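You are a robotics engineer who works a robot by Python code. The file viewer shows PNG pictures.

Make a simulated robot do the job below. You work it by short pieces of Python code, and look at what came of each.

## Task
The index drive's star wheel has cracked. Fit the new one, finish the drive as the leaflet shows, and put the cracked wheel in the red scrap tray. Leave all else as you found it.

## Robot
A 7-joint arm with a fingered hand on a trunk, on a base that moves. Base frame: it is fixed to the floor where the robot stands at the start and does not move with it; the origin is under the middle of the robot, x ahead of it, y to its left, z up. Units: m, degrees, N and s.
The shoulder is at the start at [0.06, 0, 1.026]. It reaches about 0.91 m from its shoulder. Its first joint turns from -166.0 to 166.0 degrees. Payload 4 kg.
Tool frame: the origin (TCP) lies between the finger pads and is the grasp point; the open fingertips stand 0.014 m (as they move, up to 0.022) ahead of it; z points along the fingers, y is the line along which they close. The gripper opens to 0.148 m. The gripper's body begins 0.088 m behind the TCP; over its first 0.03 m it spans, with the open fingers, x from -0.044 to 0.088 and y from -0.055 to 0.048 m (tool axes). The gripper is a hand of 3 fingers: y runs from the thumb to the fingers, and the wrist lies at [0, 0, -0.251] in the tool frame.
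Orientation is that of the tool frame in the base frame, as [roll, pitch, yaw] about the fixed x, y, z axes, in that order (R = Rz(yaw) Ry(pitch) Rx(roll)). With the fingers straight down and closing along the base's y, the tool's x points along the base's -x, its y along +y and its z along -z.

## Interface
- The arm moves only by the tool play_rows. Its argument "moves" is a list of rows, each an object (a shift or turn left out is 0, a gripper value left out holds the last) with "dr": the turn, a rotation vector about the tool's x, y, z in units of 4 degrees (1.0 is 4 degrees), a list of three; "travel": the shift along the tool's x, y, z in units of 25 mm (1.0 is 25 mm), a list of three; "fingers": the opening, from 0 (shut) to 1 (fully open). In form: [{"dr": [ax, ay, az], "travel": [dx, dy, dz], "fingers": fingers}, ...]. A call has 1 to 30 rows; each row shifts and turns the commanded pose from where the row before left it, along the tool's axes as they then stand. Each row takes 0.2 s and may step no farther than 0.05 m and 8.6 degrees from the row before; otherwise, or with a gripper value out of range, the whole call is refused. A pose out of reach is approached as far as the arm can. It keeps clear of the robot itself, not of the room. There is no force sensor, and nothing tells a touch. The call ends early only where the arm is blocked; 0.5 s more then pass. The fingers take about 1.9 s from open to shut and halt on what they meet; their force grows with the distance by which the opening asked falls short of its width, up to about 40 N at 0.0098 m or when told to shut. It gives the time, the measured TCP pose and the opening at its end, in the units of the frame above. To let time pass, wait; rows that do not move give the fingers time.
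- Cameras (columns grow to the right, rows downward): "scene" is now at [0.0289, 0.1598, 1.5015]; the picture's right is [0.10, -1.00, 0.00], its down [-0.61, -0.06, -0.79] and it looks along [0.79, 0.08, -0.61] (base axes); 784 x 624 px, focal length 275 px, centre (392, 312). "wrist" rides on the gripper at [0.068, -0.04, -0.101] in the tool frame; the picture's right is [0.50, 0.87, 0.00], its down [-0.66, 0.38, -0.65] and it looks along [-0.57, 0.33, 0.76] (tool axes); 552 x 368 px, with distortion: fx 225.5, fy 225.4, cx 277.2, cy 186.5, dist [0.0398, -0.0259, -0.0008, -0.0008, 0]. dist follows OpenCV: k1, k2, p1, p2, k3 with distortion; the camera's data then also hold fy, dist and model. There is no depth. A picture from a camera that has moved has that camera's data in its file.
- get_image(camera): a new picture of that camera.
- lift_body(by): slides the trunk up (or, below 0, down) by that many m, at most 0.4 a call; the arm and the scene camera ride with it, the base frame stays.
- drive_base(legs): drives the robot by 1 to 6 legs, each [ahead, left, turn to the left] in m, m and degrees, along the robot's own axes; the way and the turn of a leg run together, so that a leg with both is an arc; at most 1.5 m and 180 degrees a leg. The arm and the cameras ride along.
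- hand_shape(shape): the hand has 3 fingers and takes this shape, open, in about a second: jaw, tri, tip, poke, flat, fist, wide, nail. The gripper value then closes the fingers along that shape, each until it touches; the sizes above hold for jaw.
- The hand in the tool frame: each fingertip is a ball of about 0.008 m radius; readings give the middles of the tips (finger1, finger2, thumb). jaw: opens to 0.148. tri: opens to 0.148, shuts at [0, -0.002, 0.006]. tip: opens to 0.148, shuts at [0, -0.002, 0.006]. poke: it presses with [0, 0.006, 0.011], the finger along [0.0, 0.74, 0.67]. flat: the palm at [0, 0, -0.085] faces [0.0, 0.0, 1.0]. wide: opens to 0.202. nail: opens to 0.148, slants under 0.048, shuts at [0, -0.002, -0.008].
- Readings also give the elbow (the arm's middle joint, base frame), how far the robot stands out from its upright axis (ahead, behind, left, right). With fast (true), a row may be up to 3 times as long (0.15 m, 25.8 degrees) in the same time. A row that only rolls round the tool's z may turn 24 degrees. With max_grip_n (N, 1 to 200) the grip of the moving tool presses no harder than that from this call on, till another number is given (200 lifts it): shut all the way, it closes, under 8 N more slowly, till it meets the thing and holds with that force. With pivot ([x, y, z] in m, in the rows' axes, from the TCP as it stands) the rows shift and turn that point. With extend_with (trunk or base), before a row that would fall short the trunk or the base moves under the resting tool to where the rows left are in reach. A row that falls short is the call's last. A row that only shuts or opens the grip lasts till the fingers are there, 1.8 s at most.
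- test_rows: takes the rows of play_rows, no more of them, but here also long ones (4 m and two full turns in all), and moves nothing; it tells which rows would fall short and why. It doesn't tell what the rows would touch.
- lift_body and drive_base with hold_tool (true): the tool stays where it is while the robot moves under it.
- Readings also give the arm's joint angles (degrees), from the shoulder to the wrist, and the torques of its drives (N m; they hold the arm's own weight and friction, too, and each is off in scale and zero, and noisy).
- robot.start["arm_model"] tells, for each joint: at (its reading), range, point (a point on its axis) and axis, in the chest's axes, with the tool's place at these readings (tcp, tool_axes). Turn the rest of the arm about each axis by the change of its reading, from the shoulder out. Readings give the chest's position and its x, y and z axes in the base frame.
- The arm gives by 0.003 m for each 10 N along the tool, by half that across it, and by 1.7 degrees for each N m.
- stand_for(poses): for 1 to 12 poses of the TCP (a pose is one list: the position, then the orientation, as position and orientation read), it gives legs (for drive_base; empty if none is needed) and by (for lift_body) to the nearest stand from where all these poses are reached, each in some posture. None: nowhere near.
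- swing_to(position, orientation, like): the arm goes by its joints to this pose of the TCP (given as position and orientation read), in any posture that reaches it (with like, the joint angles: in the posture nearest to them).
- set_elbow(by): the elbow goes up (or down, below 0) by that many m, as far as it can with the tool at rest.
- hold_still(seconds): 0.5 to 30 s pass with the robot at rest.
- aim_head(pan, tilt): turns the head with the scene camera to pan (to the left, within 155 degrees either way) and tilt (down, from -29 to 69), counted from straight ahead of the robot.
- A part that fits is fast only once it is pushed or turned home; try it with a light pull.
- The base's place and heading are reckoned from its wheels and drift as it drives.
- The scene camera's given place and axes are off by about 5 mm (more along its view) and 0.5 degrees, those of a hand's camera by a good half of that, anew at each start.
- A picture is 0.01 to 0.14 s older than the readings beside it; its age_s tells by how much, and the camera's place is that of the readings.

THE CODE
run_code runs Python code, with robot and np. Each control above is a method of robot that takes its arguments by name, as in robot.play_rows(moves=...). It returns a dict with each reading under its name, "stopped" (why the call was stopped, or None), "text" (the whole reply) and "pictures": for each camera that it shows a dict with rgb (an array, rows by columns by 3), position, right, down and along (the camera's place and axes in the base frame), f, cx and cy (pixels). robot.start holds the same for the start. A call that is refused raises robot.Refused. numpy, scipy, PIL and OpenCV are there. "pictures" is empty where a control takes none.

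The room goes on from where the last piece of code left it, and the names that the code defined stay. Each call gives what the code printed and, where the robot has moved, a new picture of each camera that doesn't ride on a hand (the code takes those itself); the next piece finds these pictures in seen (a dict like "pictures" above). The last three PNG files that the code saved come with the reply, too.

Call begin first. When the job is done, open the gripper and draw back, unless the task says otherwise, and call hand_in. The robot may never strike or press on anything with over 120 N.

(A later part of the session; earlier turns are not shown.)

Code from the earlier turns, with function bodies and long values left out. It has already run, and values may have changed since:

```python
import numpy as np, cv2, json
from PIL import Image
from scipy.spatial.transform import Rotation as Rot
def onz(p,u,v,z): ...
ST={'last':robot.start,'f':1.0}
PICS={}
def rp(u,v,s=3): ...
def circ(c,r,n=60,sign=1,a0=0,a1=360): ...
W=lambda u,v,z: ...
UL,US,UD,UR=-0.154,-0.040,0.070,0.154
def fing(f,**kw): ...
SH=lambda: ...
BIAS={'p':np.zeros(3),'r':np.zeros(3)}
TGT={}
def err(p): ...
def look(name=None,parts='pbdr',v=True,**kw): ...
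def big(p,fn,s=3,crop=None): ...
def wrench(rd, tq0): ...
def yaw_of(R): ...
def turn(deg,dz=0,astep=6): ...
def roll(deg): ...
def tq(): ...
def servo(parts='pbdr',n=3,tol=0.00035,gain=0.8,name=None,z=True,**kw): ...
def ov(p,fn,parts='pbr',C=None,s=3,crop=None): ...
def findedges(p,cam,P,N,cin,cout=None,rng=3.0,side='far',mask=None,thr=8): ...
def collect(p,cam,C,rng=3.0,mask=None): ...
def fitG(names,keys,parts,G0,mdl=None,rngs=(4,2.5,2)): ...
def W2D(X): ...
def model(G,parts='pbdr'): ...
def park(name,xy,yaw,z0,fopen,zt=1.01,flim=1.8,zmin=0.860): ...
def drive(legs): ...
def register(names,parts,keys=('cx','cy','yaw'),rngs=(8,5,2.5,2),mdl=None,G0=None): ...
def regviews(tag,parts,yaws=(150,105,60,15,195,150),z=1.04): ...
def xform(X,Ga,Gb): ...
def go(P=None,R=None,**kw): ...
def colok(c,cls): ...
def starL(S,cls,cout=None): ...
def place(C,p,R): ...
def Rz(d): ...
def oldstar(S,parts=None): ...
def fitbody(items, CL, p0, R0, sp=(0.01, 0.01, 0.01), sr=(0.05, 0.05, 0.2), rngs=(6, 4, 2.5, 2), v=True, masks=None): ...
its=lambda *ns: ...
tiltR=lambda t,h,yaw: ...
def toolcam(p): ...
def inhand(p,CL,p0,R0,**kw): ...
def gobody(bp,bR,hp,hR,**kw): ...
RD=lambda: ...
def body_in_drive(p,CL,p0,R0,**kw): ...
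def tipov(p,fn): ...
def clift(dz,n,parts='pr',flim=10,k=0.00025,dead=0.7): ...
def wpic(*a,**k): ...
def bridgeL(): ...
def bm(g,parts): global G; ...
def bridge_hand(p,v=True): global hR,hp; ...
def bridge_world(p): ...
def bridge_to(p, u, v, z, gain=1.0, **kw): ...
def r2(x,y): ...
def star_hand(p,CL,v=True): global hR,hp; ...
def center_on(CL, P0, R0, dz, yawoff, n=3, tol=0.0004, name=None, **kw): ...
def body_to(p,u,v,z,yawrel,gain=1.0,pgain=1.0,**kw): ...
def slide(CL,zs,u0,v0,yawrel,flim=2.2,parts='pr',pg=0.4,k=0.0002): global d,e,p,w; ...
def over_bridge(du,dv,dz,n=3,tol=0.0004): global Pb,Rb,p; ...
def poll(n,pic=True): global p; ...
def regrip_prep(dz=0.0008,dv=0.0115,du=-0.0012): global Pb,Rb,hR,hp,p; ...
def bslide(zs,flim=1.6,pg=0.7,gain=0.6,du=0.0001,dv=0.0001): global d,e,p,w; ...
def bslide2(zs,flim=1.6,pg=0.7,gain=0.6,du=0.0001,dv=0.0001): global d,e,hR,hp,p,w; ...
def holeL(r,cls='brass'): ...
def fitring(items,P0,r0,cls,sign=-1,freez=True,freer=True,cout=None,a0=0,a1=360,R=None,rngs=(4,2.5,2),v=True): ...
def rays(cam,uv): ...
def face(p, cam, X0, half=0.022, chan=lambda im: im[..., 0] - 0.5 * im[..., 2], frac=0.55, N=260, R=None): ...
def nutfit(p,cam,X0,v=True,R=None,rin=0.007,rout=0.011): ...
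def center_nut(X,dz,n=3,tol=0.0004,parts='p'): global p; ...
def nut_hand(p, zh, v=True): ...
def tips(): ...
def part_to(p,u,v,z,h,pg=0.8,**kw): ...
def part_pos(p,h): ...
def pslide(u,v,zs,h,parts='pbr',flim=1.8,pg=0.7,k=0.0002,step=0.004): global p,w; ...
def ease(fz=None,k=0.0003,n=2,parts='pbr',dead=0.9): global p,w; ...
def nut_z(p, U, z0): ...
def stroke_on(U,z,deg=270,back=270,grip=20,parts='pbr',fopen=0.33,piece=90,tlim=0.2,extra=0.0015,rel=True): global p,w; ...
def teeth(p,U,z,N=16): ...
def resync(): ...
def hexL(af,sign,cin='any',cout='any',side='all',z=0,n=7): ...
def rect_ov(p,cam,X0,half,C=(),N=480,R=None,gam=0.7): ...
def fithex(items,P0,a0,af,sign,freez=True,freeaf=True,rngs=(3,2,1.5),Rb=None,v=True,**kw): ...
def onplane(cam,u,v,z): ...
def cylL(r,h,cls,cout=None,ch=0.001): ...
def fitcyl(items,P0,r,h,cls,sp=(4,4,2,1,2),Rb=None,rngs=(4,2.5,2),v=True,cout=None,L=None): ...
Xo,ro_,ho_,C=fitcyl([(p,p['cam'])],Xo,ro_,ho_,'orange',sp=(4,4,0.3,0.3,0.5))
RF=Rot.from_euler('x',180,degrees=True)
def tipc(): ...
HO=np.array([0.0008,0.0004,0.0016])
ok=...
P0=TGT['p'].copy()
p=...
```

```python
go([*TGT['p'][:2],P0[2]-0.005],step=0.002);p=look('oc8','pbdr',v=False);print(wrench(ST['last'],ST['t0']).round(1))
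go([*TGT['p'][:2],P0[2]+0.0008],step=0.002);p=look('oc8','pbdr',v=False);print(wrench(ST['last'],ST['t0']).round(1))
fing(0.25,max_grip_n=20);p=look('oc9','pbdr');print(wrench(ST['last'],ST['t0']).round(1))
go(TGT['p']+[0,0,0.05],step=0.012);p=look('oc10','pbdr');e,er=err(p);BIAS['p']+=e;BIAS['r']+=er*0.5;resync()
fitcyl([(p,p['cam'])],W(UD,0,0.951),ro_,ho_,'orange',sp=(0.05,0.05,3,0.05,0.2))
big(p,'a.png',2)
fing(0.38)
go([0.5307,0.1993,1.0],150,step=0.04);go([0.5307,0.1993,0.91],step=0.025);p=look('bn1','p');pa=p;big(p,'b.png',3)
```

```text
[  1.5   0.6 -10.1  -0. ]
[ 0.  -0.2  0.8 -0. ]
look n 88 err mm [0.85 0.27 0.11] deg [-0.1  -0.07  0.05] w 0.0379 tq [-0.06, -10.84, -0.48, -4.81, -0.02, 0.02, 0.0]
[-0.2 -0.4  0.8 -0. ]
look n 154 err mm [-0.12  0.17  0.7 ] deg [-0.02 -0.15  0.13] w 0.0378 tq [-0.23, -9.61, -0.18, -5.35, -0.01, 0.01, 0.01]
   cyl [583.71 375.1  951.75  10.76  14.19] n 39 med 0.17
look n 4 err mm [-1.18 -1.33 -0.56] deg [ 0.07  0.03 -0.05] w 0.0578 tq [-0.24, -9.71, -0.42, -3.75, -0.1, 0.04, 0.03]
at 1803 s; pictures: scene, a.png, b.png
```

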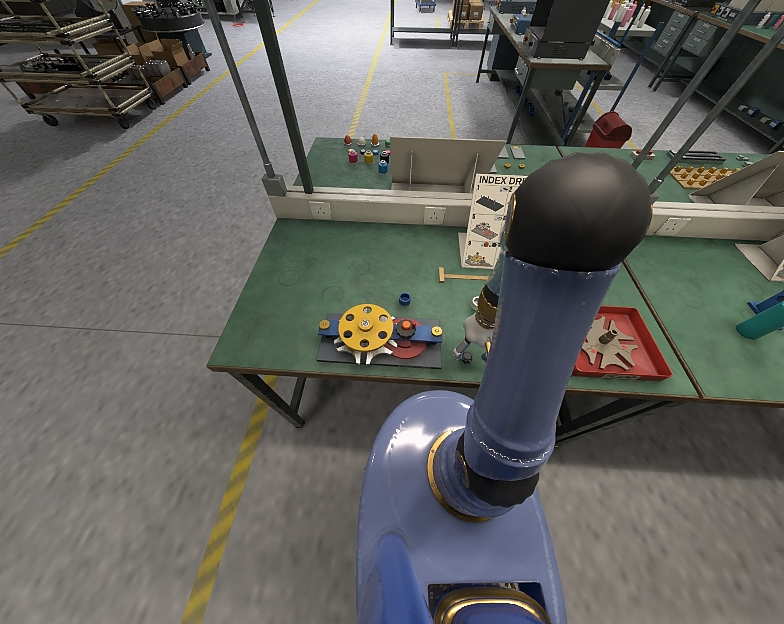

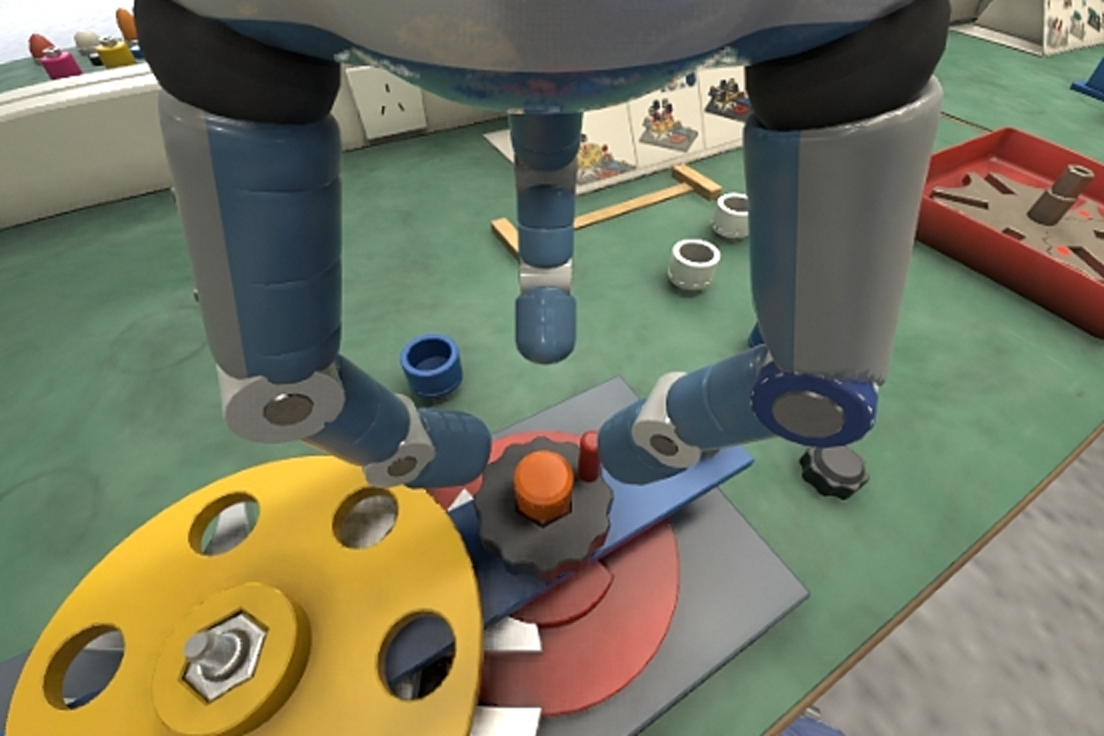

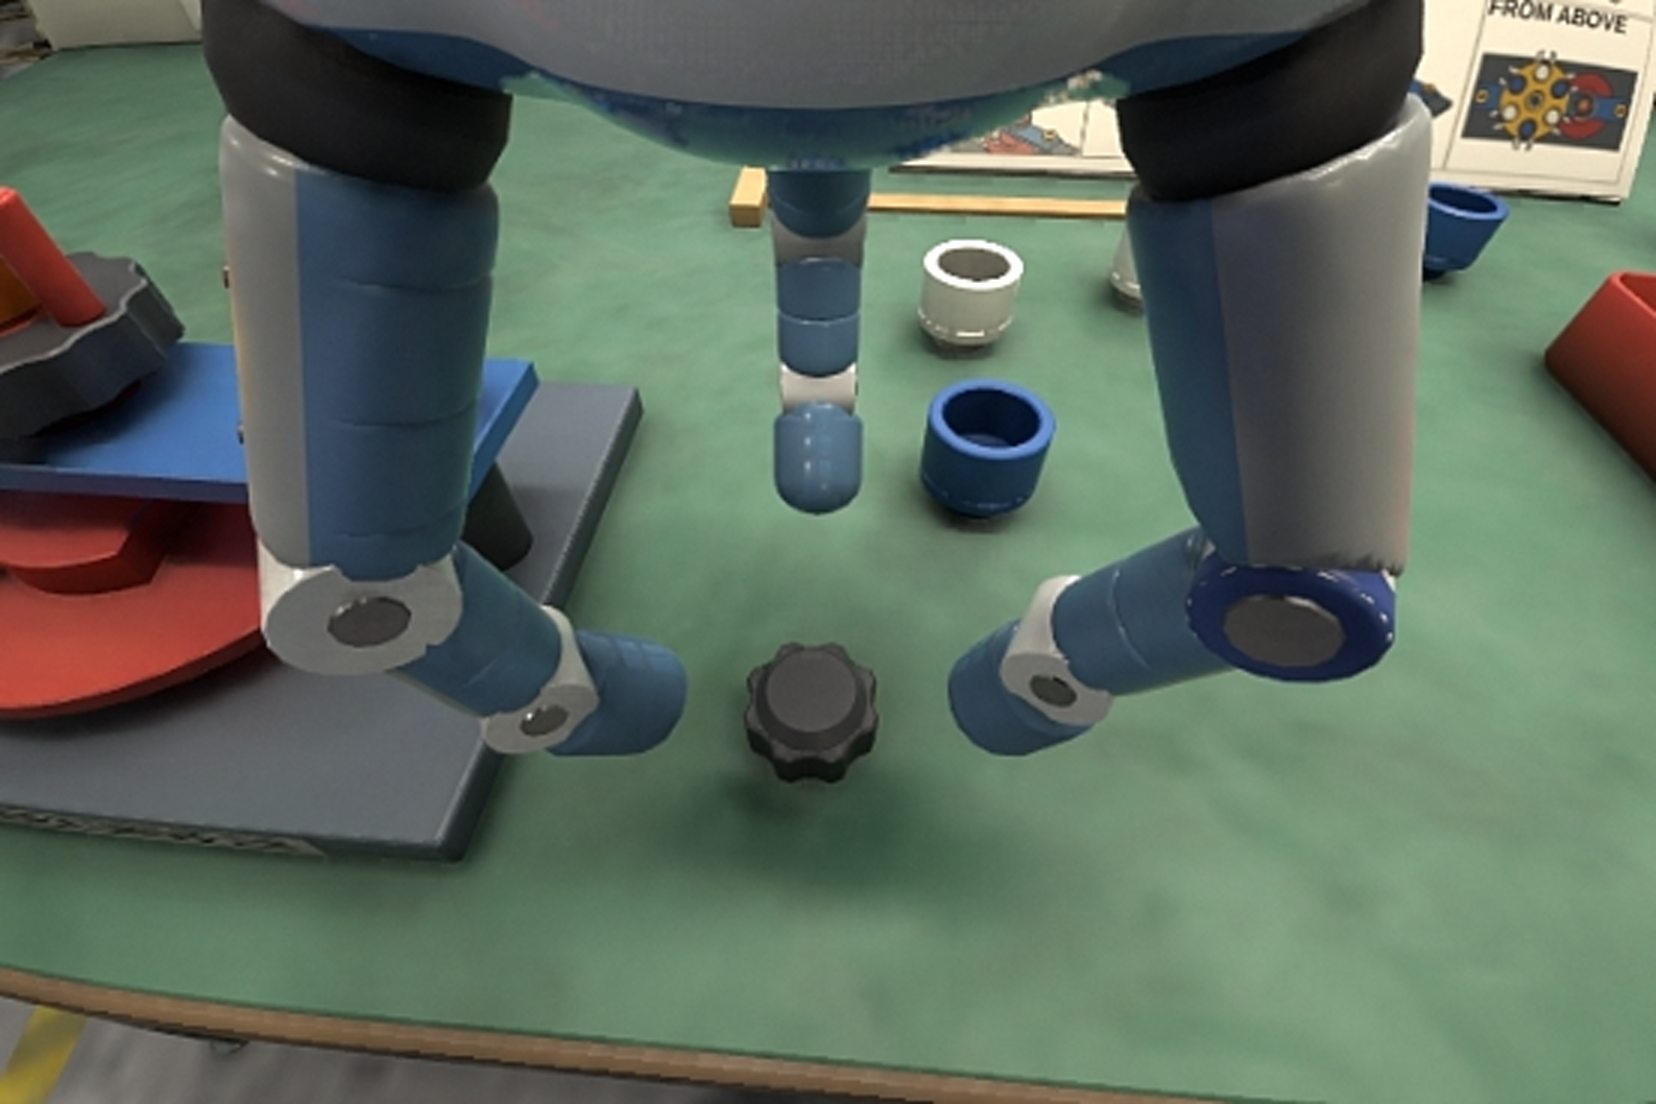

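```python
def ringL(r,h,cls,cout): return [(*circ([0,0,0],r,48,1),'any','any','all')]
Xn=onz(pa['cam'],*rp(810,689),0.8665);print(Xn)
Xn,rn,_,C=fitcyl([(pa,pa['cam'])],Xn,0.0105,0.01,'any',sp=(2,2,0.1,1,2),L=ringL,rngs=(2,1.5,1.5))
i0=rect_ov(pa,pa['cam'],Xn,0.025,C)
go(TGT['p']+np.r_[(Xn-p['T'][0])[:2],-0.033],step=0.012);p=look('bn2','p');pb=p;ST['t0']=tq()
Xn,rn,_,C=fitcyl([(pb,pb['cam'])],Xn,rn,0.01,'any',sp=(2,2,0.1,1,2),L=ringL,rngs=(3,2,1.5))
i1=rect_ov(pb,pb['cam'],Xn,0.025,C)
go(TGT['p']+np.r_[(Xn-p['T'][0])[:2],0.8665-p['T'][0][2]],step=0.004);p=look('bn3','p',v=False);print(p['T'][0],wrench(ST['last'],ST['t0']).round(2))
Xn,rn,_,C=fitcyl([(p,p['cam'])],Xn,rn,0.01,'any',sp=(2,2,0.1,1,2),L=ringL,rngs=(3,2,1.5))
i2=rect_ov(p,p['cam'],Xn,0.025,C)
Image.fromarray(np.concatenate([i0,i1,i2],1)).save('a.png');big(p,'b.png',2)
```

```text
[0.5311 0.2001 0.8665]
   cyl [530.9  199.82 866.5   10.67  10.  ] n 40 med 0.04
look n 9 err mm [-0.28  0.43 -0.94] deg [-0.01  0.05 -0.07] w 0.0578 tq [-0.36, -11.1, -0.61, -2.95, -0.04, 0.04, 0.02]
   cyl [531.41 200.76 866.5   10.72  10.  ] n 34 med 0.05
[0.5314 0.1997 0.8672] [-0.21 -0.29  0.3   0.  ]
   cyl [531.26 199.66 866.5   10.74  10.  ] n 33 med 0.07
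at 1806 s; pictures: scene, a.png, b.png
```

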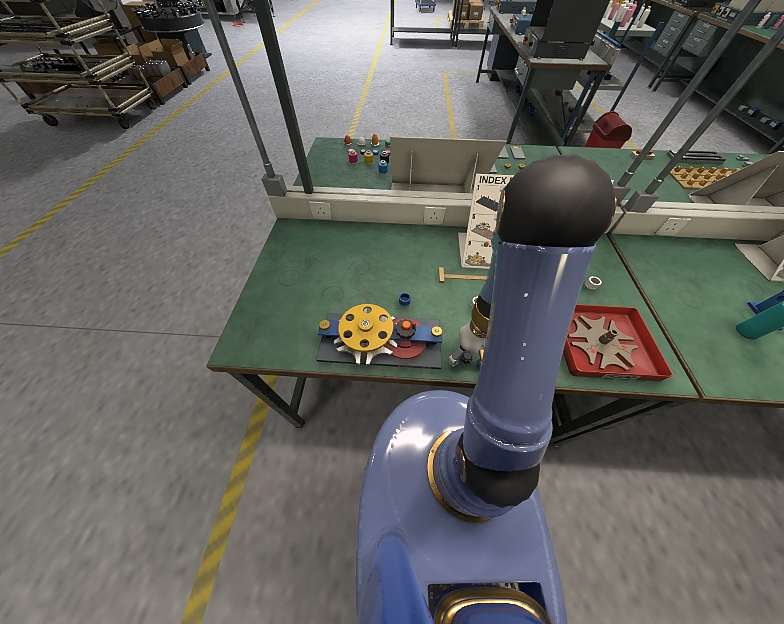

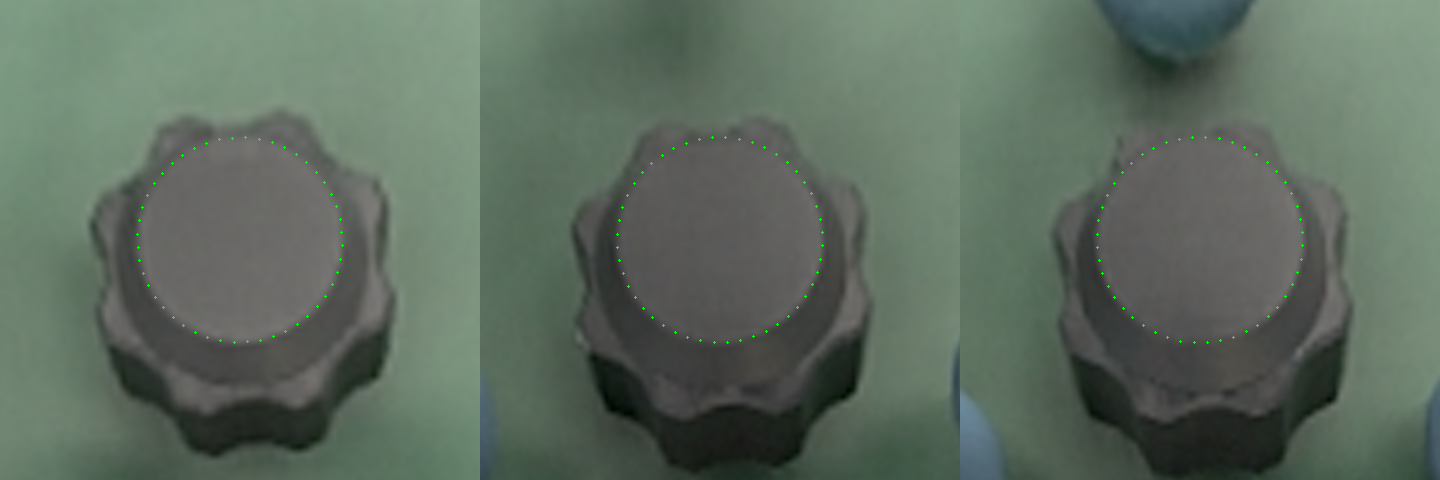

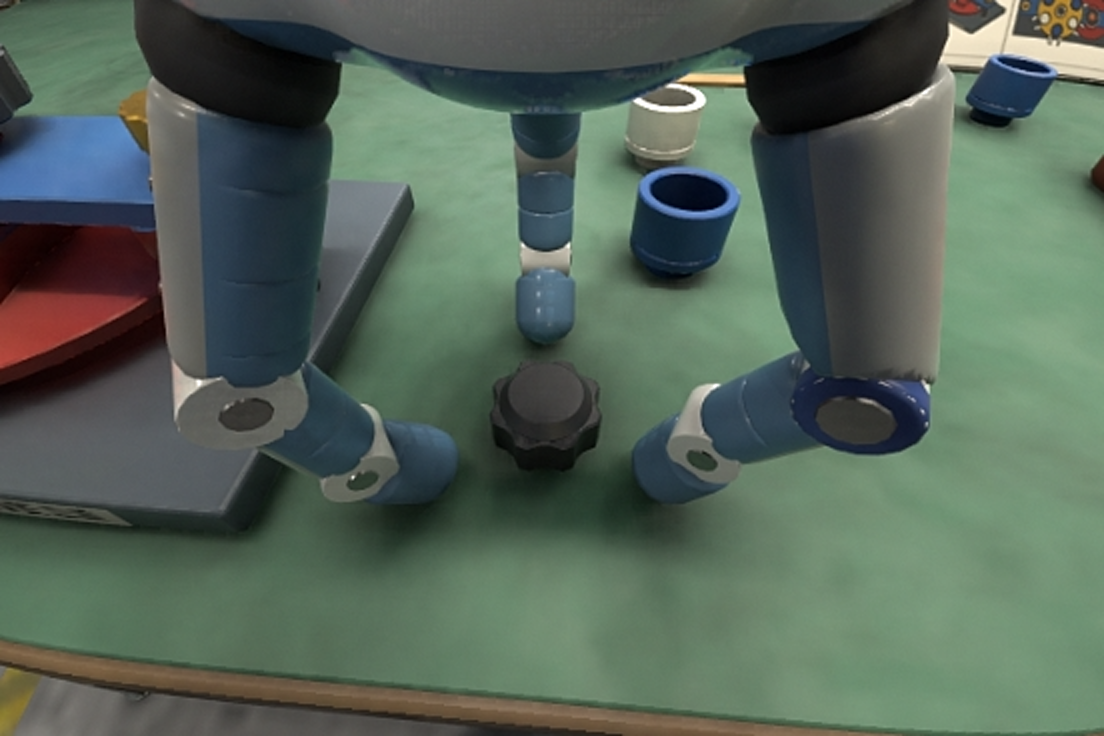

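```python
fing(0.3);go(TGT['p']+[0,0,-0.0012],step=0.002);p=look('bn4','p',v=False);print(p['T'][0],wrench(ST['last'],ST['t0']).round(2))
fing(0,max_grip_n=18);p=look('bn5','p',v=False);print(p['T'][0],wrench(ST['last'],ST['t0']).round(2),tips())
HB=np.array([0,0,p['T'][0][2]-0.8665])
HB,_,_,C=fitcyl([(p,toolcam(p))],HB,rn,0.01,'any',sp=(3,3,0.5,0.03,0.2),Rb=RF,L=ringL,rngs=(4,2.5,1.5));print(tipc())
go(TGT['p']+[0,0,0.015],step=0.005);p=look('bn6','p',v=False)
HB,_,_,C=fitcyl([(p,toolcam(p))],HB,rn,0.01,'any',sp=(3,3,0.5,0.03,0.2),Rb=RF,L=ringL,rngs=(3,2,1.5));print(tipc())
q=PICS['bn3'];hq=q['T'][1].inv().apply(Xn-q['T'][0])
Image.fromarray(np.concatenate([rect_ov(q,toolcam(q),hq,0.025,R=RF),rect_ov(p,toolcam(p),HB,0.025,C,R=RF)],1)).save('a.png')
big(p,'b.png',2)
```

```text
[0.5313 0.2007 0.866 ] [-0.13 -0.11 -0.57  0.02]
[0.5314 0.2007 0.866 ] [-0.13 -0.45 -0.34 -0.  ] [[18.4, 11.1, 4.7], [-18.7, 10.7, 6.3], [0.1, -23.3, 4.9]]
   cyl [-0.34 -0.62 -0.79 10.75 10.  ] n 39 med 0.12
[-0.02 -1.17]
   cyl [-0.18 -0.74 -1.09 10.75 10.  ] n 34 med 0.06
[-0.02 -1.17]
at 1811 s; pictures: scene, a.png, b.png
```

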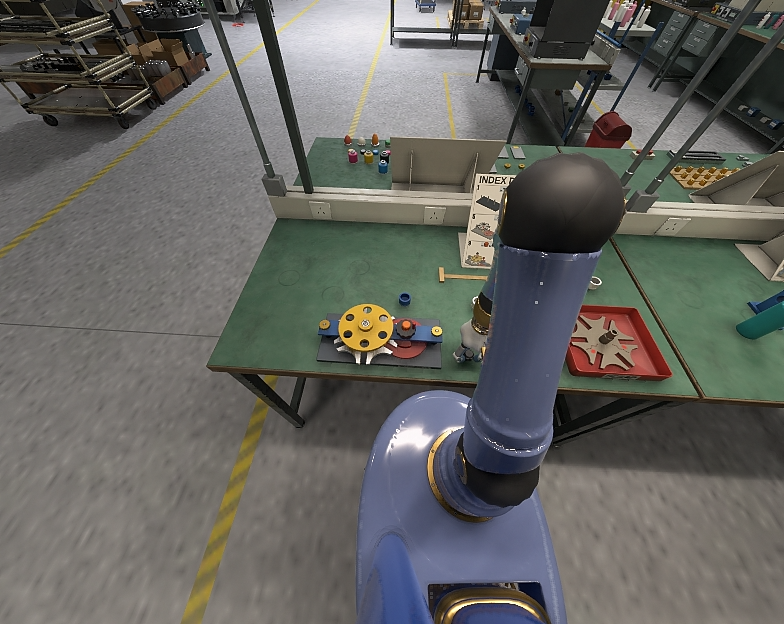

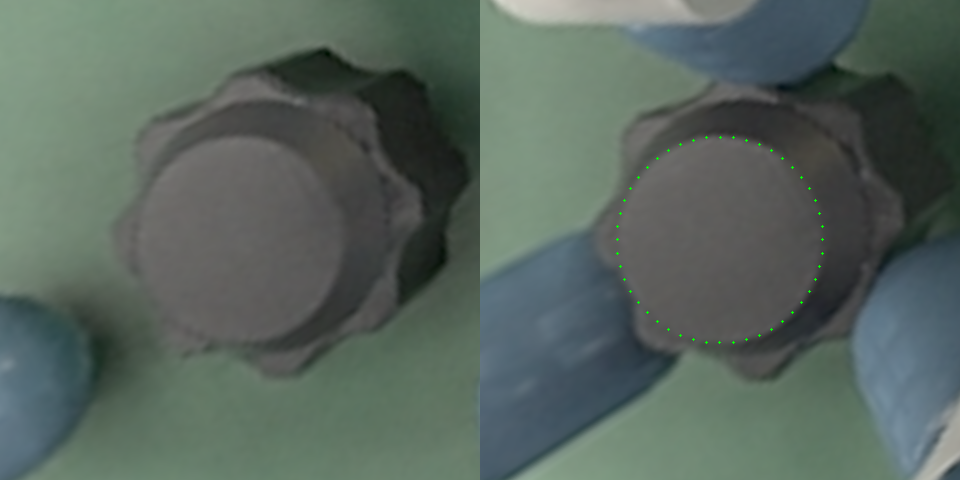

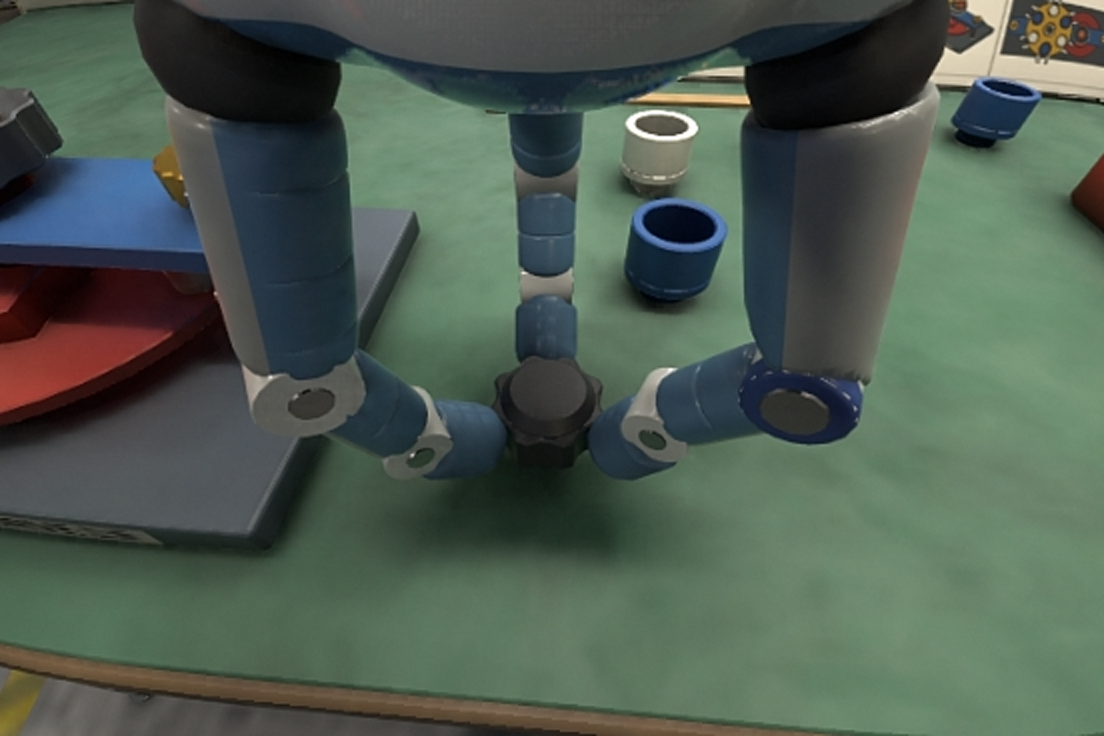

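```python
HB=np.array([-0.0002,-0.0008,-0.0009])
go([*TGT['p'][:2],1.01],step=0.025)
go(W(US,0,1.01),step=0.03);go(W(US,0,0.987),step=0.01);p=servo('pbdr',n=3);ST['t0']=tq()
h,_,_,C=fitcyl([(p,toolcam(p))],HB,rn,0.01,'any',sp=(3,3,0.2,0.03,0.2),Rb=RF,L=ringL,rngs=(3,2,1.5));HB[:2]=h[:2]
big(p,'a.png',2)
ok=pslide(US,0.0001,[0.981,0.978,0.9762,0.9748,0.9733],HB,parts='pbdr',pg=0.7)
for z in [0.9715,0.970,0.969,0.968,0.967]:
    if not ok: break
    ok=pslide(US,0,[z],HB,parts='pbdr',pg=0.0,flim=2.2);ease(None,n=1,parts='pbdr')
big(p,'b.png',2)
```

```text
look n 143 err mm [ 0.24 -0.08 -0.38] deg [-0.04  0.06 -0.03] w 0.031 tq [-0.08, -12.8, -0.36, -5.61, -0.04, 0.02, 0.02]
look n 139 err mm [ 0.28 -0.04 -0.33] deg [-0.04  0.06 -0.02] w 0.031 tq [-0.22, -12.56, -0.4, -5.61, -0.04, -0.03, 0.02]
   cyl [-0.22 -1.03 -0.94 10.75 10.  ] n 30 med 0.13
  part uvz [-0.0392  0.0002  0.9812] F [-0.39 -0.36  0.35 -0.01] w 0.0307 nobs 142
  part uvz [-0.0394  0.0002  0.9781] F [-0.4  -0.08  0.08  0.02] w 0.0307 nobs 148
  part uvz [-0.0401 -0.0003  0.9761] F [-0.24 -0.17  0.31  0.01] w 0.0307 nobs 139
  part uvz [-0.0402 -0.0002  0.9748] F [-0.31 -0.05  0.71  0.  ] w 0.0307 nobs 138
  part uvz [-0.0404 -0.0002  0.9735] F [-0.27 -0.47  0.35 -0.01] w 0.0309 nobs 141
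  part uvz [-0.0395 -0.0001  0.9712] F [-0.44 -0.27  0.49  0.  ] w 0.0309 nobs 133
  part uvz [-0.0398  0.0001  0.97  ] F [-0.55 -0.07  0.44 -0.  ] w 0.0309 nobs 130
  part uvz [-0.04    0.0002  0.9686] F [-0.28 -0.04  0.5   0.01] w 0.0309 nobs 130
  part uvz [-0.04    0.0002  0.9686] F [-0.39  0.    0.06  0.01] w 0.0309 nobs 133
  part uvz [-0.0398  0.0003  0.9681] F [-0.31  0.59 -2.59  0.02] w 0.031 nobs 130
contact
at 1828 s; pictures: scene, a.png, b.png
```

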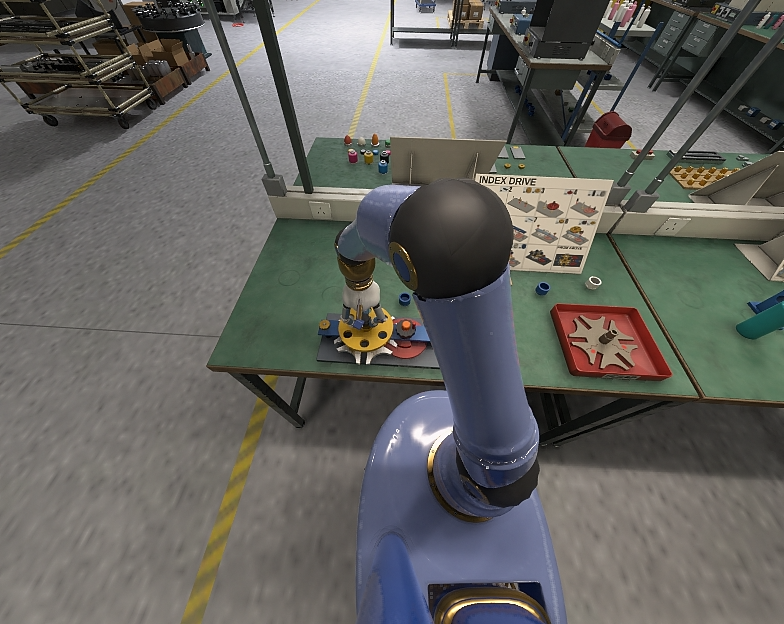

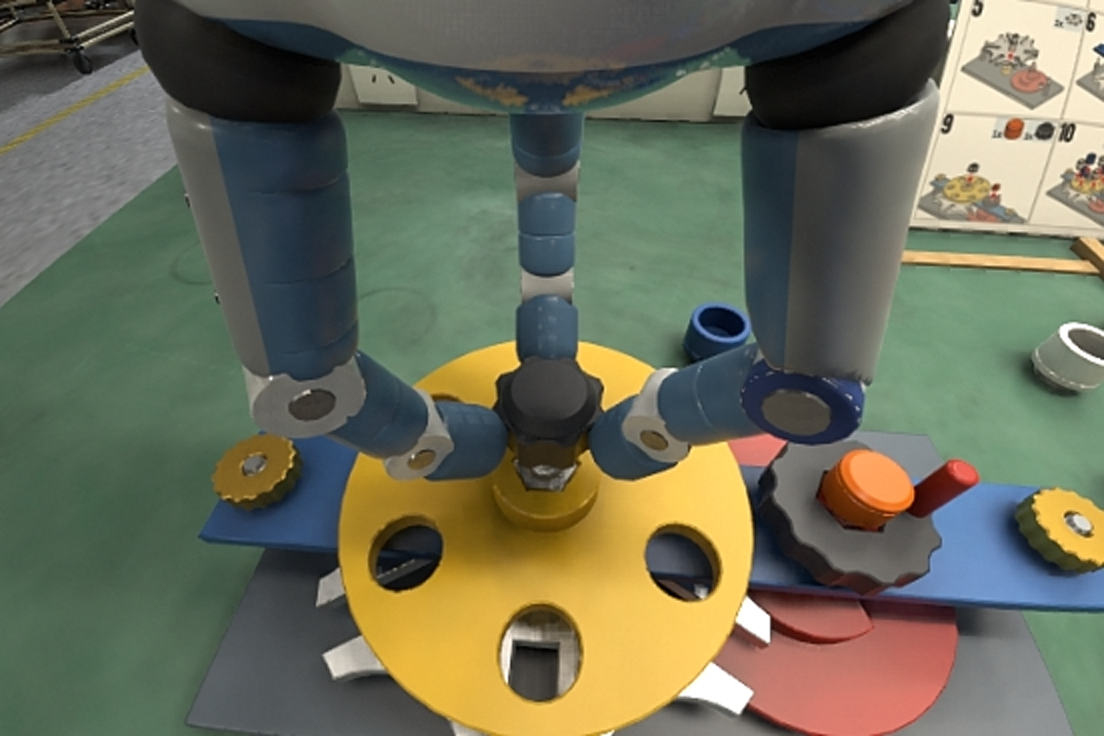

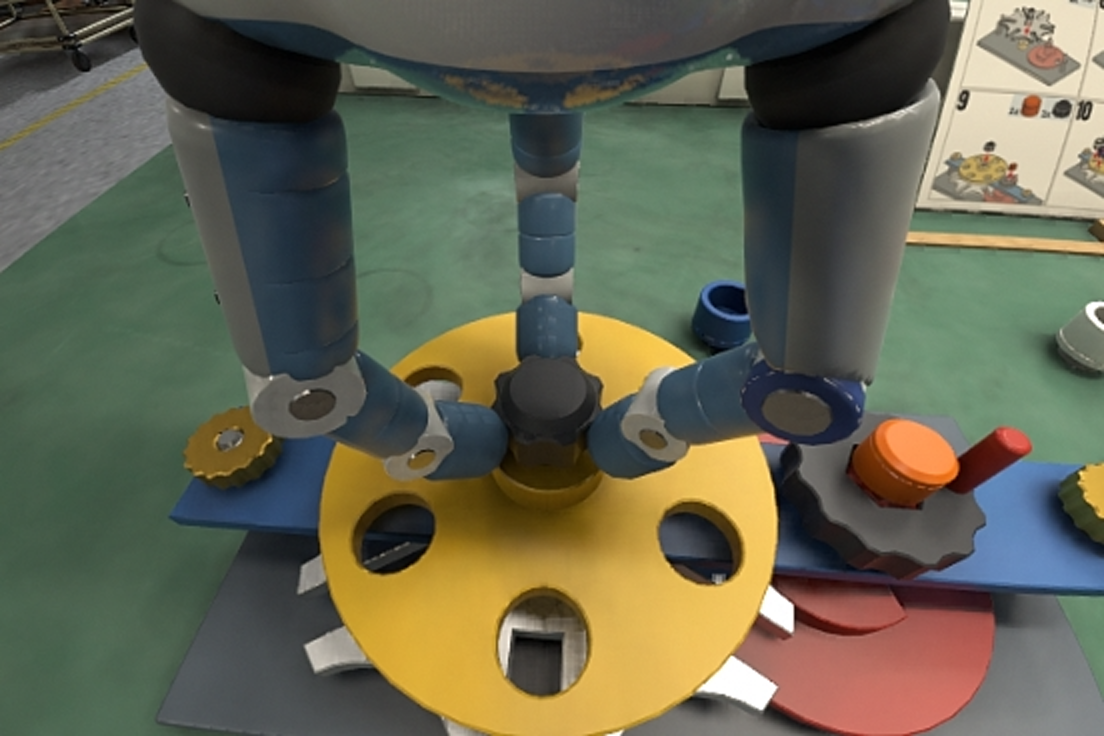

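```python
def turn_about(deg,h,dz=0,astep=8):
    h=np.array([h[0],h[1],0.]);Pc=TGT['p']+TGT['R'].apply(h);Rn_=Rot.from_euler('z',deg,degrees=True)*TGT['R']
    return go(Pc-Rn_.apply(h)+[0,0,dz],Rn_,astep=astep)
for i in range(4):
    turn_about(-42,HB,dz=-42/360*0.0015-0.0002);p=look('t','pbdr',v=False);w=wrench(ST['last'],ST['t0'])
    print('yaw',round(yaw_of(TGT['R'])),'F',w.round(2),'t7',round(tq()[6]-ST['t0'][6],2),'nut',part_pos(p,HB).round(4),'q7',ST['last']['joint angles'][6]);ease(-2.5,n=1,parts='pbdr')
P0=TGT['p'].copy()
for dz in (0.0015,0.003):
    go(P0+[0,0,dz],step=0.001);p=look('t','pbdr',v=False);print(part_pos(p,HB).round(4),wrench(ST['last'],ST['t0']).round(2))
go(P0+[0,0,0.0007],step=0.001)
fing(0.34);p=look('t','pbdr')
big(p,'b.png',2)
```

```text
yaw 108 F [-0.38  0.02 -3.77 -0.06] t7 0.03 nut [-0.0397 -0.0001  0.9678] q7 2.1
   ease F [-0.35 -0.12 -3.3  -0.05]
yaw 66 F [-0.04  0.34 -3.59 -0.07] t7 0.0 nut [-0.0401 -0.0002  0.9676] q7 39.2
   ease F [-0.18  0.16 -3.61 -0.09]
yaw 24 F [ 0.27 -0.01 -3.7  -0.08] t7 -0.01 nut [-0.0404 -0.0003  0.9675] q7 74.7
   ease F [ 0.42 -0.02 -3.91 -0.12]
yaw -18 F [ 0.18 -1.61 -3.08 -0.14] t7 0.02 nut [-0.0405 -0.      0.9673] q7 111.7
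   ease F [-0.02  0.38 -2.96 -0.13]
[-0.0408 -0.0001  0.9675] [-0.09  1.06 -0.85 -0.12]
[-0.0407 -0.0001  0.968 ] [-0.2  -0.5   2.82 -0.13]
look n 166 err mm [-0.04  0.07 -1.12] deg [-0.27  0.15 -0.12] w 0.0499 tq [-0.2, -12.27, -2.84, -4.76, -0.04, -0.04, -0.03]
at 1845 s; pictures: scene, b.png
```

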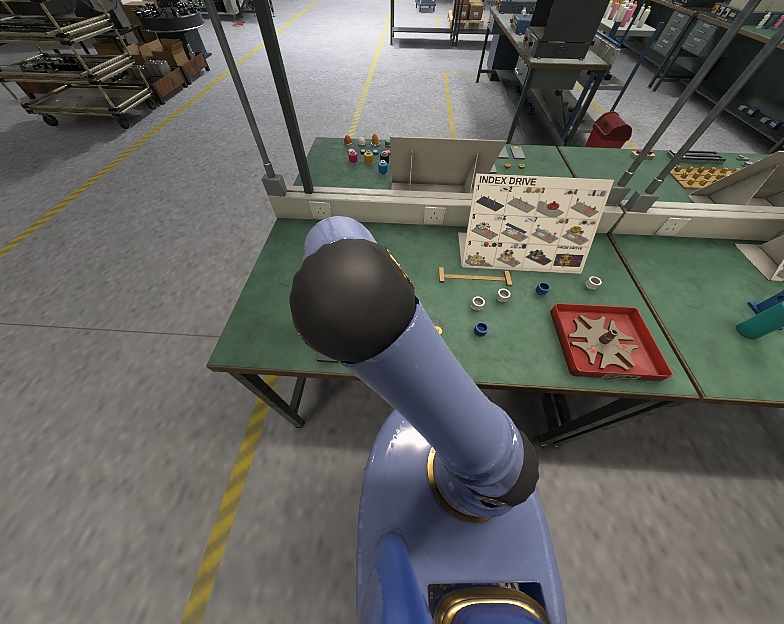

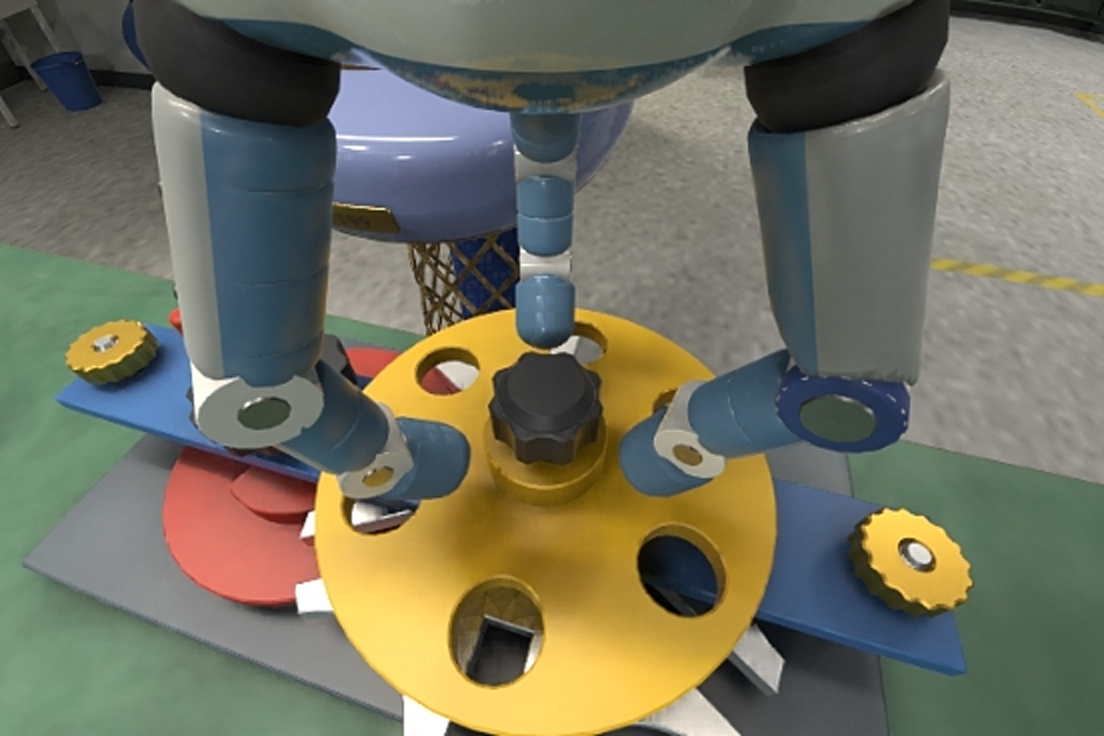

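```python
def bn_top(p,z0):
    h,_,_,C=fitcyl([(p,p['cam'])],W(US,0,z0),rn,0.01,'any',sp=(0.03,0.03,3,0.03,0.2),L=ringL,rngs=(3,2,1.5),v=False);return h[2]
def stroke2(U,z,deg=270,back=270,grip=20,parts='pbdr',fopen=0.34,piece=90,tlim=0.2,extra=0.001):
    global p,w
    if back: roll(back)
    go(W(U,0,z));p=servo(parts,n=4,tol=0.0006,v=False);e,er=err(p)
    if np.abs(e).max()>0.0013: print('off centre',e);return True,0
    resync();ST['t0']=tq()
    fing(0,max_grip_n=grip);p=look('so',parts,v=False);Pt,Rt=p['T'];h=Rt.inv().apply(W(U,0,Pt[2])-Pt);done=0;hit=False
    print('   grip h',(h*1e3).round(1),'tips',tipc(),'F',wrench(ST['last'],ST['t0']).round(1))
    while done<deg-1e-6:
        a=min(piece,deg-done);turn_about(-a,h,dz=-a/360*0.0015-extra*a/270);done+=a
        p=look('so',parts,v=False);w=wrench(ST['last'],ST['t0']);t7=tq()[6]-ST['t0'][6]
        print('   yaw',round(yaw_of(TGT['R'])),'F',w[:3].round(1),'t7',round(t7,2),'TCP',W2D(p['T'][0]).round(4),'q7',ST['last']['joint angles'][6],'w',ST['last']['grip_width'])
        if abs(t7)>tlim or np.abs(w[:2]).max()>9: hit=True;break
        if np.abs(w[:2]).max()>3: ease(None,n=1,parts=parts)
    if not hit: fing(fopen);p=look('so_rel',parts,v=False)
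    return hit,done
zt=bn_top(p,0.9675);print(zt);TOT=168;zt=0.9677
for k in range(4):
    hit,dn=stroke2(US,zt-0.002,piece=90 if TOT<900 else 45);TOT+=dn;zt-=dn/360*0.0015
    print(k,hit,'total',TOT,'zt',round(zt,4),'seen',round(bn_top(p,zt),4))
    if hit: break
big(p,'b.png',2)
```

```text
0.9682429522211147
   grip h [-0.1 -0.3 -0. ] tips [-1.06 -0.87] F [0.9 0.  3.2 0. ]
   yaw 162 F [ 0.3 -3.3  2.8] t7 0.01 TCP [-0.0402 -0.0003  0.9637] q7 -45.4 w 0.0315
   ease F [ 0.61 -1.02  2.22 -0.06]
   yaw 72 F [-2.2 -0.7 -0. ] t7 -0.03 TCP [-0.0407  0.0005  0.9633] q7 34.5 w 0.0312
   yaw -18 F [-1.8  0.8 -0.3] t7 0.01 TCP [-0.0396  0.0005  0.9627] q7 110.9 w 0.0312
0 False total 438 zt 0.9666 seen 0.9675
   grip h [ 0.3  0.8 -0. ] tips [0.19 0.79] F [-2.5  1.2  1.4  0. ]
   yaw 162 F [-2.6 -0.4 -0.6] t7 -0.04 TCP [-0.0394 -0.0006  0.9631] q7 -44.6 w 0.0282
   yaw 72 F [-5.  -2.5 -0.8] t7 0.01 TCP [-0.0402 -0.001   0.9628] q7 35.2 w 0.0287
   ease F [-0.93  0.72 -2.7  -0.13]
   yaw -18 F [ 0.2  1.3 -1.3] t7 -0.01 TCP [-0.041   0.0003  0.9621] q7 111.4 w 0.0287
1 False total 708 zt 0.9654 seen 0.9665
   grip h [-0.3 -0.5 -0. ] tips [-0.1  -0.94] F [0.2 0.8 1.8 0. ]
   yaw 162 F [-0.  -0.4 -0.3] t7 -0.01 TCP [-0.0405 -0.0003  0.9623] q7 -44.5 w 0.0313
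   yaw 72 F [ 0.6 -3.9 -1.2] t7 0.06 TCP [-0.0407  0.0003  0.9616] q7 35.0 w 0.0314
   ease F [ 2.48 -2.11 -2.8  -0.13]
   yaw -18 F [-1.8 -2.5 -1.4] t7 0.06 TCP [-0.04    0.0009  0.9612] q7 112.2 w 0.0313
2 False total 978 zt 0.9643 seen 0.9657
   grip h [ 0.3 -0.1 -0. ] tips [ 0.7  -0.35] F [0.6 0.1 1.2 0. ]
   yaw -153 F [0.7 0.  0. ] t7 0.03 TCP [-0.0403  0.0003  0.9617] q7 -85.2 w 0.0305
   yaw 162 F [ 0.3 -0.2 -0.6] t7 0.02 TCP [-0.0402  0.0002  0.9616] q7 -44.4 w 0.0305
   yaw 117 F [ 0.5 -0.4 -0.7] t7 0.0 TCP [-0.04    0.      0.9615] q7 -5.2 w 0.0305
   yaw 72 F [ 0.6 -1.  -0.5] t7 0.03 TCP [-0.0402 -0.0001  0.9612] q7 35.2 w 0.0306
   yaw 27 F [ 1.4 -1.4 -1.7] t7 0.05 TCP [-0.0402 -0.0001  0.9609] q7 73.3 w 0.03
   yaw -18 F [ 0.8 -2.4 -1. ] t7 0.05 TCP [-0.0403  0.      0.9607] q7 112.5 w 0.03
3 False total 1248 zt 0.9632 seen 0.9646
at 1930 s; pictures: scene, b.png
```

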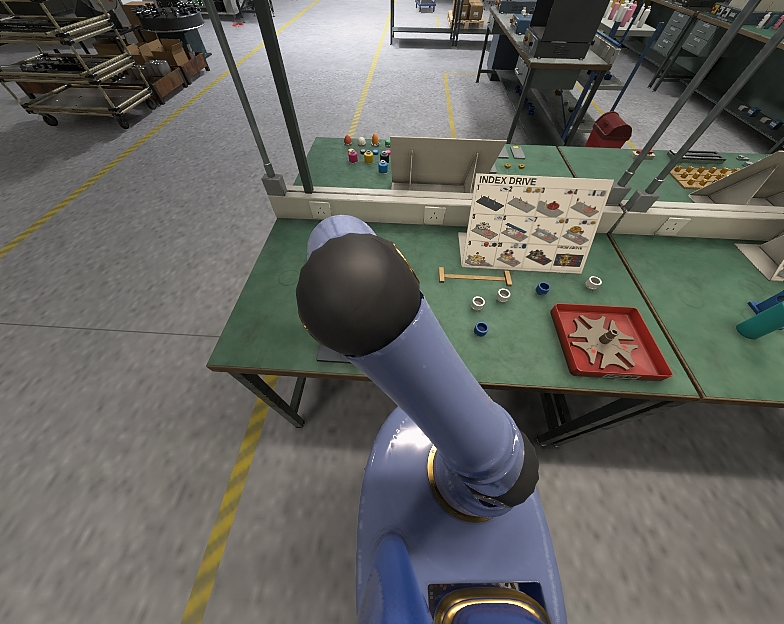

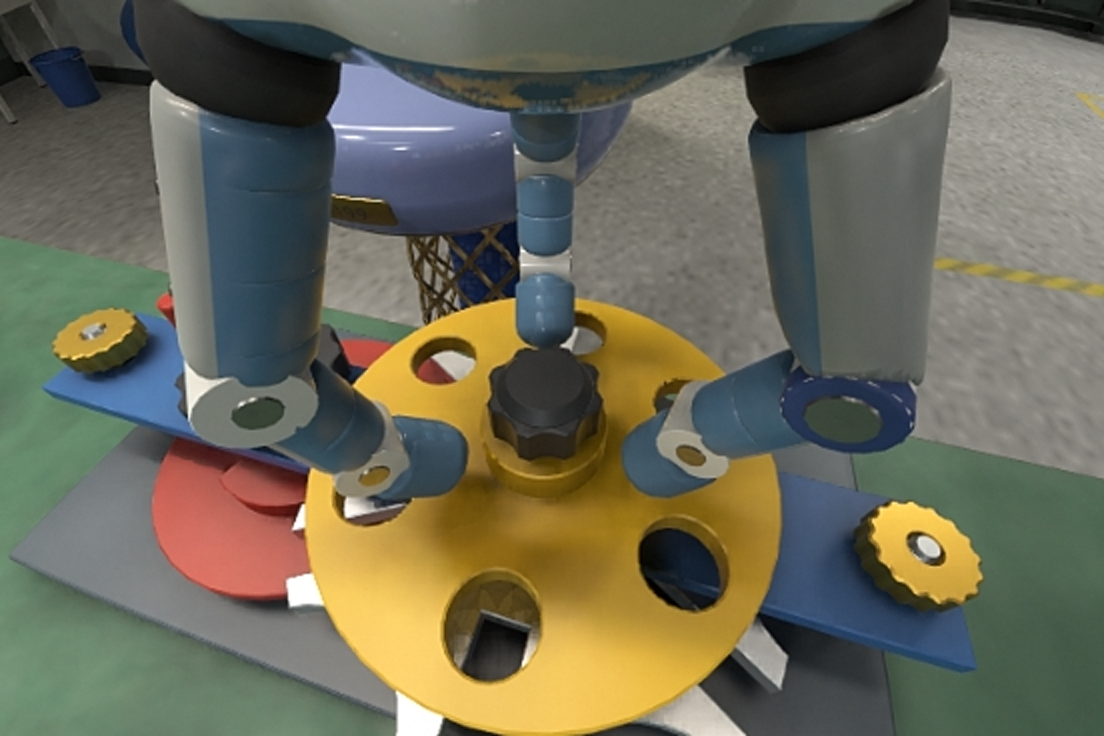

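```python
for k in range(2):
    hit,dn=stroke2(US,0.9622,piece=22.5,tlim=0.27,extra=0.0002,grip=22);TOT+=dn;zt-=dn/360*0.0015
    print(k,hit,'total',TOT,'zt',round(zt,4),'seen',round(bn_top(p,0.9635),4))
    if hit: break
big(p,'b.png',2)
```

```text
grip h [-0.4  0.3 -0. ] tips [-0.98  0.18] F [-0.9  0.6  1.5  0. ]
   yaw -130 F [0.4 0.3 2.3] t7 0.0 TCP [-0.0396 -0.      0.9617] q7 -104.8 w 0.03
   yaw -153 F [-0.2  0.2  2.7] t7 0.0 TCP [-0.0396 -0.0004  0.9617] q7 -83.9 w 0.03
   yaw -175 F [0.4 0.2 2.6] t7 -0.02 TCP [-0.0397 -0.0005  0.9617] q7 -63.9 w 0.03
   yaw 162 F [1.1 0.3 5.5] t7 0.01 TCP [-0.04   -0.0007  0.9618] q7 -44.4 w 0.0297
   yaw 140 F [1.2 0.1 6.1] t7 -0.04 TCP [-0.0402 -0.0006  0.9617] q7 -24.5 w 0.0298
   yaw 117 F [ 1.1 -0.   6. ] t7 -0.03 TCP [-0.0406 -0.0006  0.9616] q7 -3.9 w 0.0298
   yaw 95 F [ 1.4 -0.1  6.3] t7 0.01 TCP [-0.0409 -0.0004  0.9615] q7 16.5 w 0.0298
   yaw 72 F [1.3 0.4 6.6] t7 0.08 TCP [-0.0409 -0.0002  0.9615] q7 35.3 w 0.0294
   yaw 50 F [0.9 1.7 7.6] t7 0.3 TCP [-0.0407 -0.0003  0.9617] q7 55.3 w 0.0293
0 True total 1450.5 zt 0.9624 seen 0.9643
at 1952 s; pictures: scene, b.png
```

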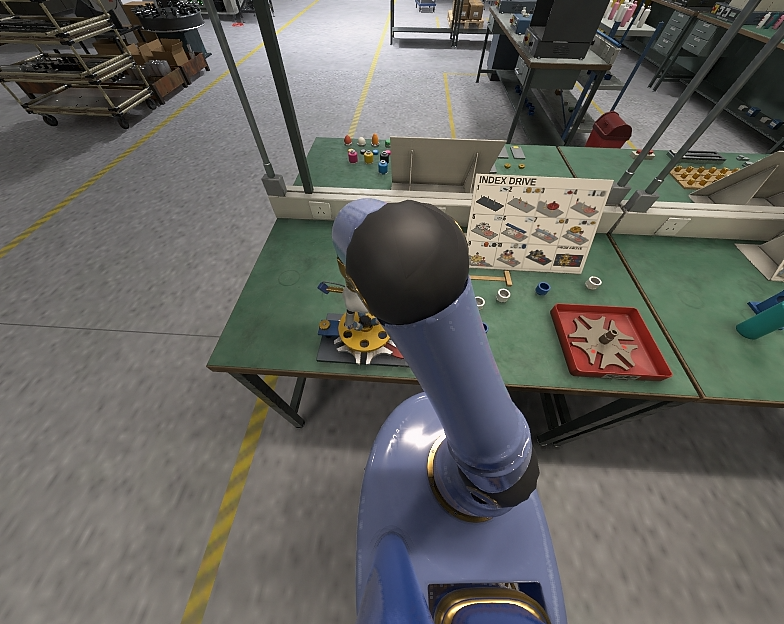

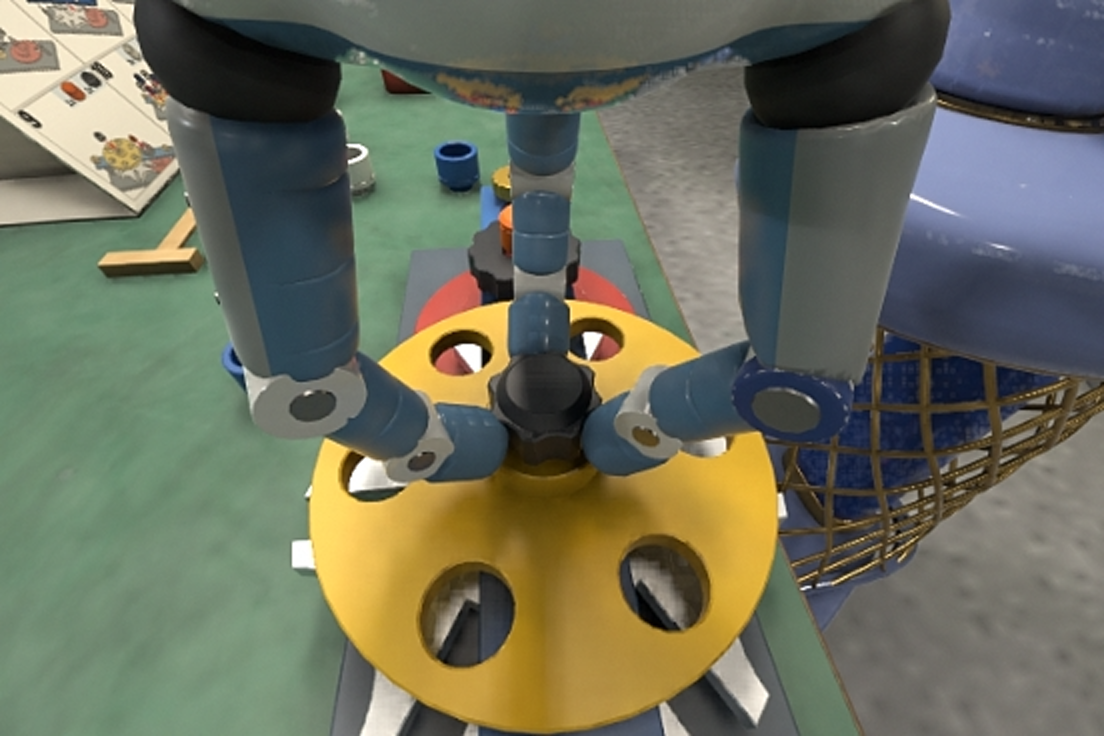

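```python
go(TGT['p']-[0,0,0.002],step=0.002);ims=[]
p=look('so','pbdr',v=False);ims.append(rect_ov(p,p['cam'],W(US,0,0.959),0.022,N=300,gam=0.5));print(round(tq()[6]-ST['t0'][6],2),wrench(ST['last'],ST['t0']).round(1))
for i in range(4):
    turn(-5,astep=2.5);p=look('so','pbdr',v=False);t7=tq()[6]-ST['t0'][6];w=wrench(ST['last'],ST['t0']);print(round(yaw_of(TGT['R'])),round(t7,2),w.round(1),W2D(p['T'][0]).round(4))
    ims.append(rect_ov(p,p['cam'],W(US,0,0.959),0.022,N=300,gam=0.5))
    if t7>0.45 or np.abs(w[:2]).max()>7: break
Image.fromarray(np.concatenate(ims,1)).save('a.png')
```

```text
0.31 [ 1.  -0.3  3.9 -0.4]
45 0.51 [ 1.6 -0.5  0.3 -0.6] [-0.0407 -0.0005  0.9612]
at 1955 s; pictures: scene, a.png
```

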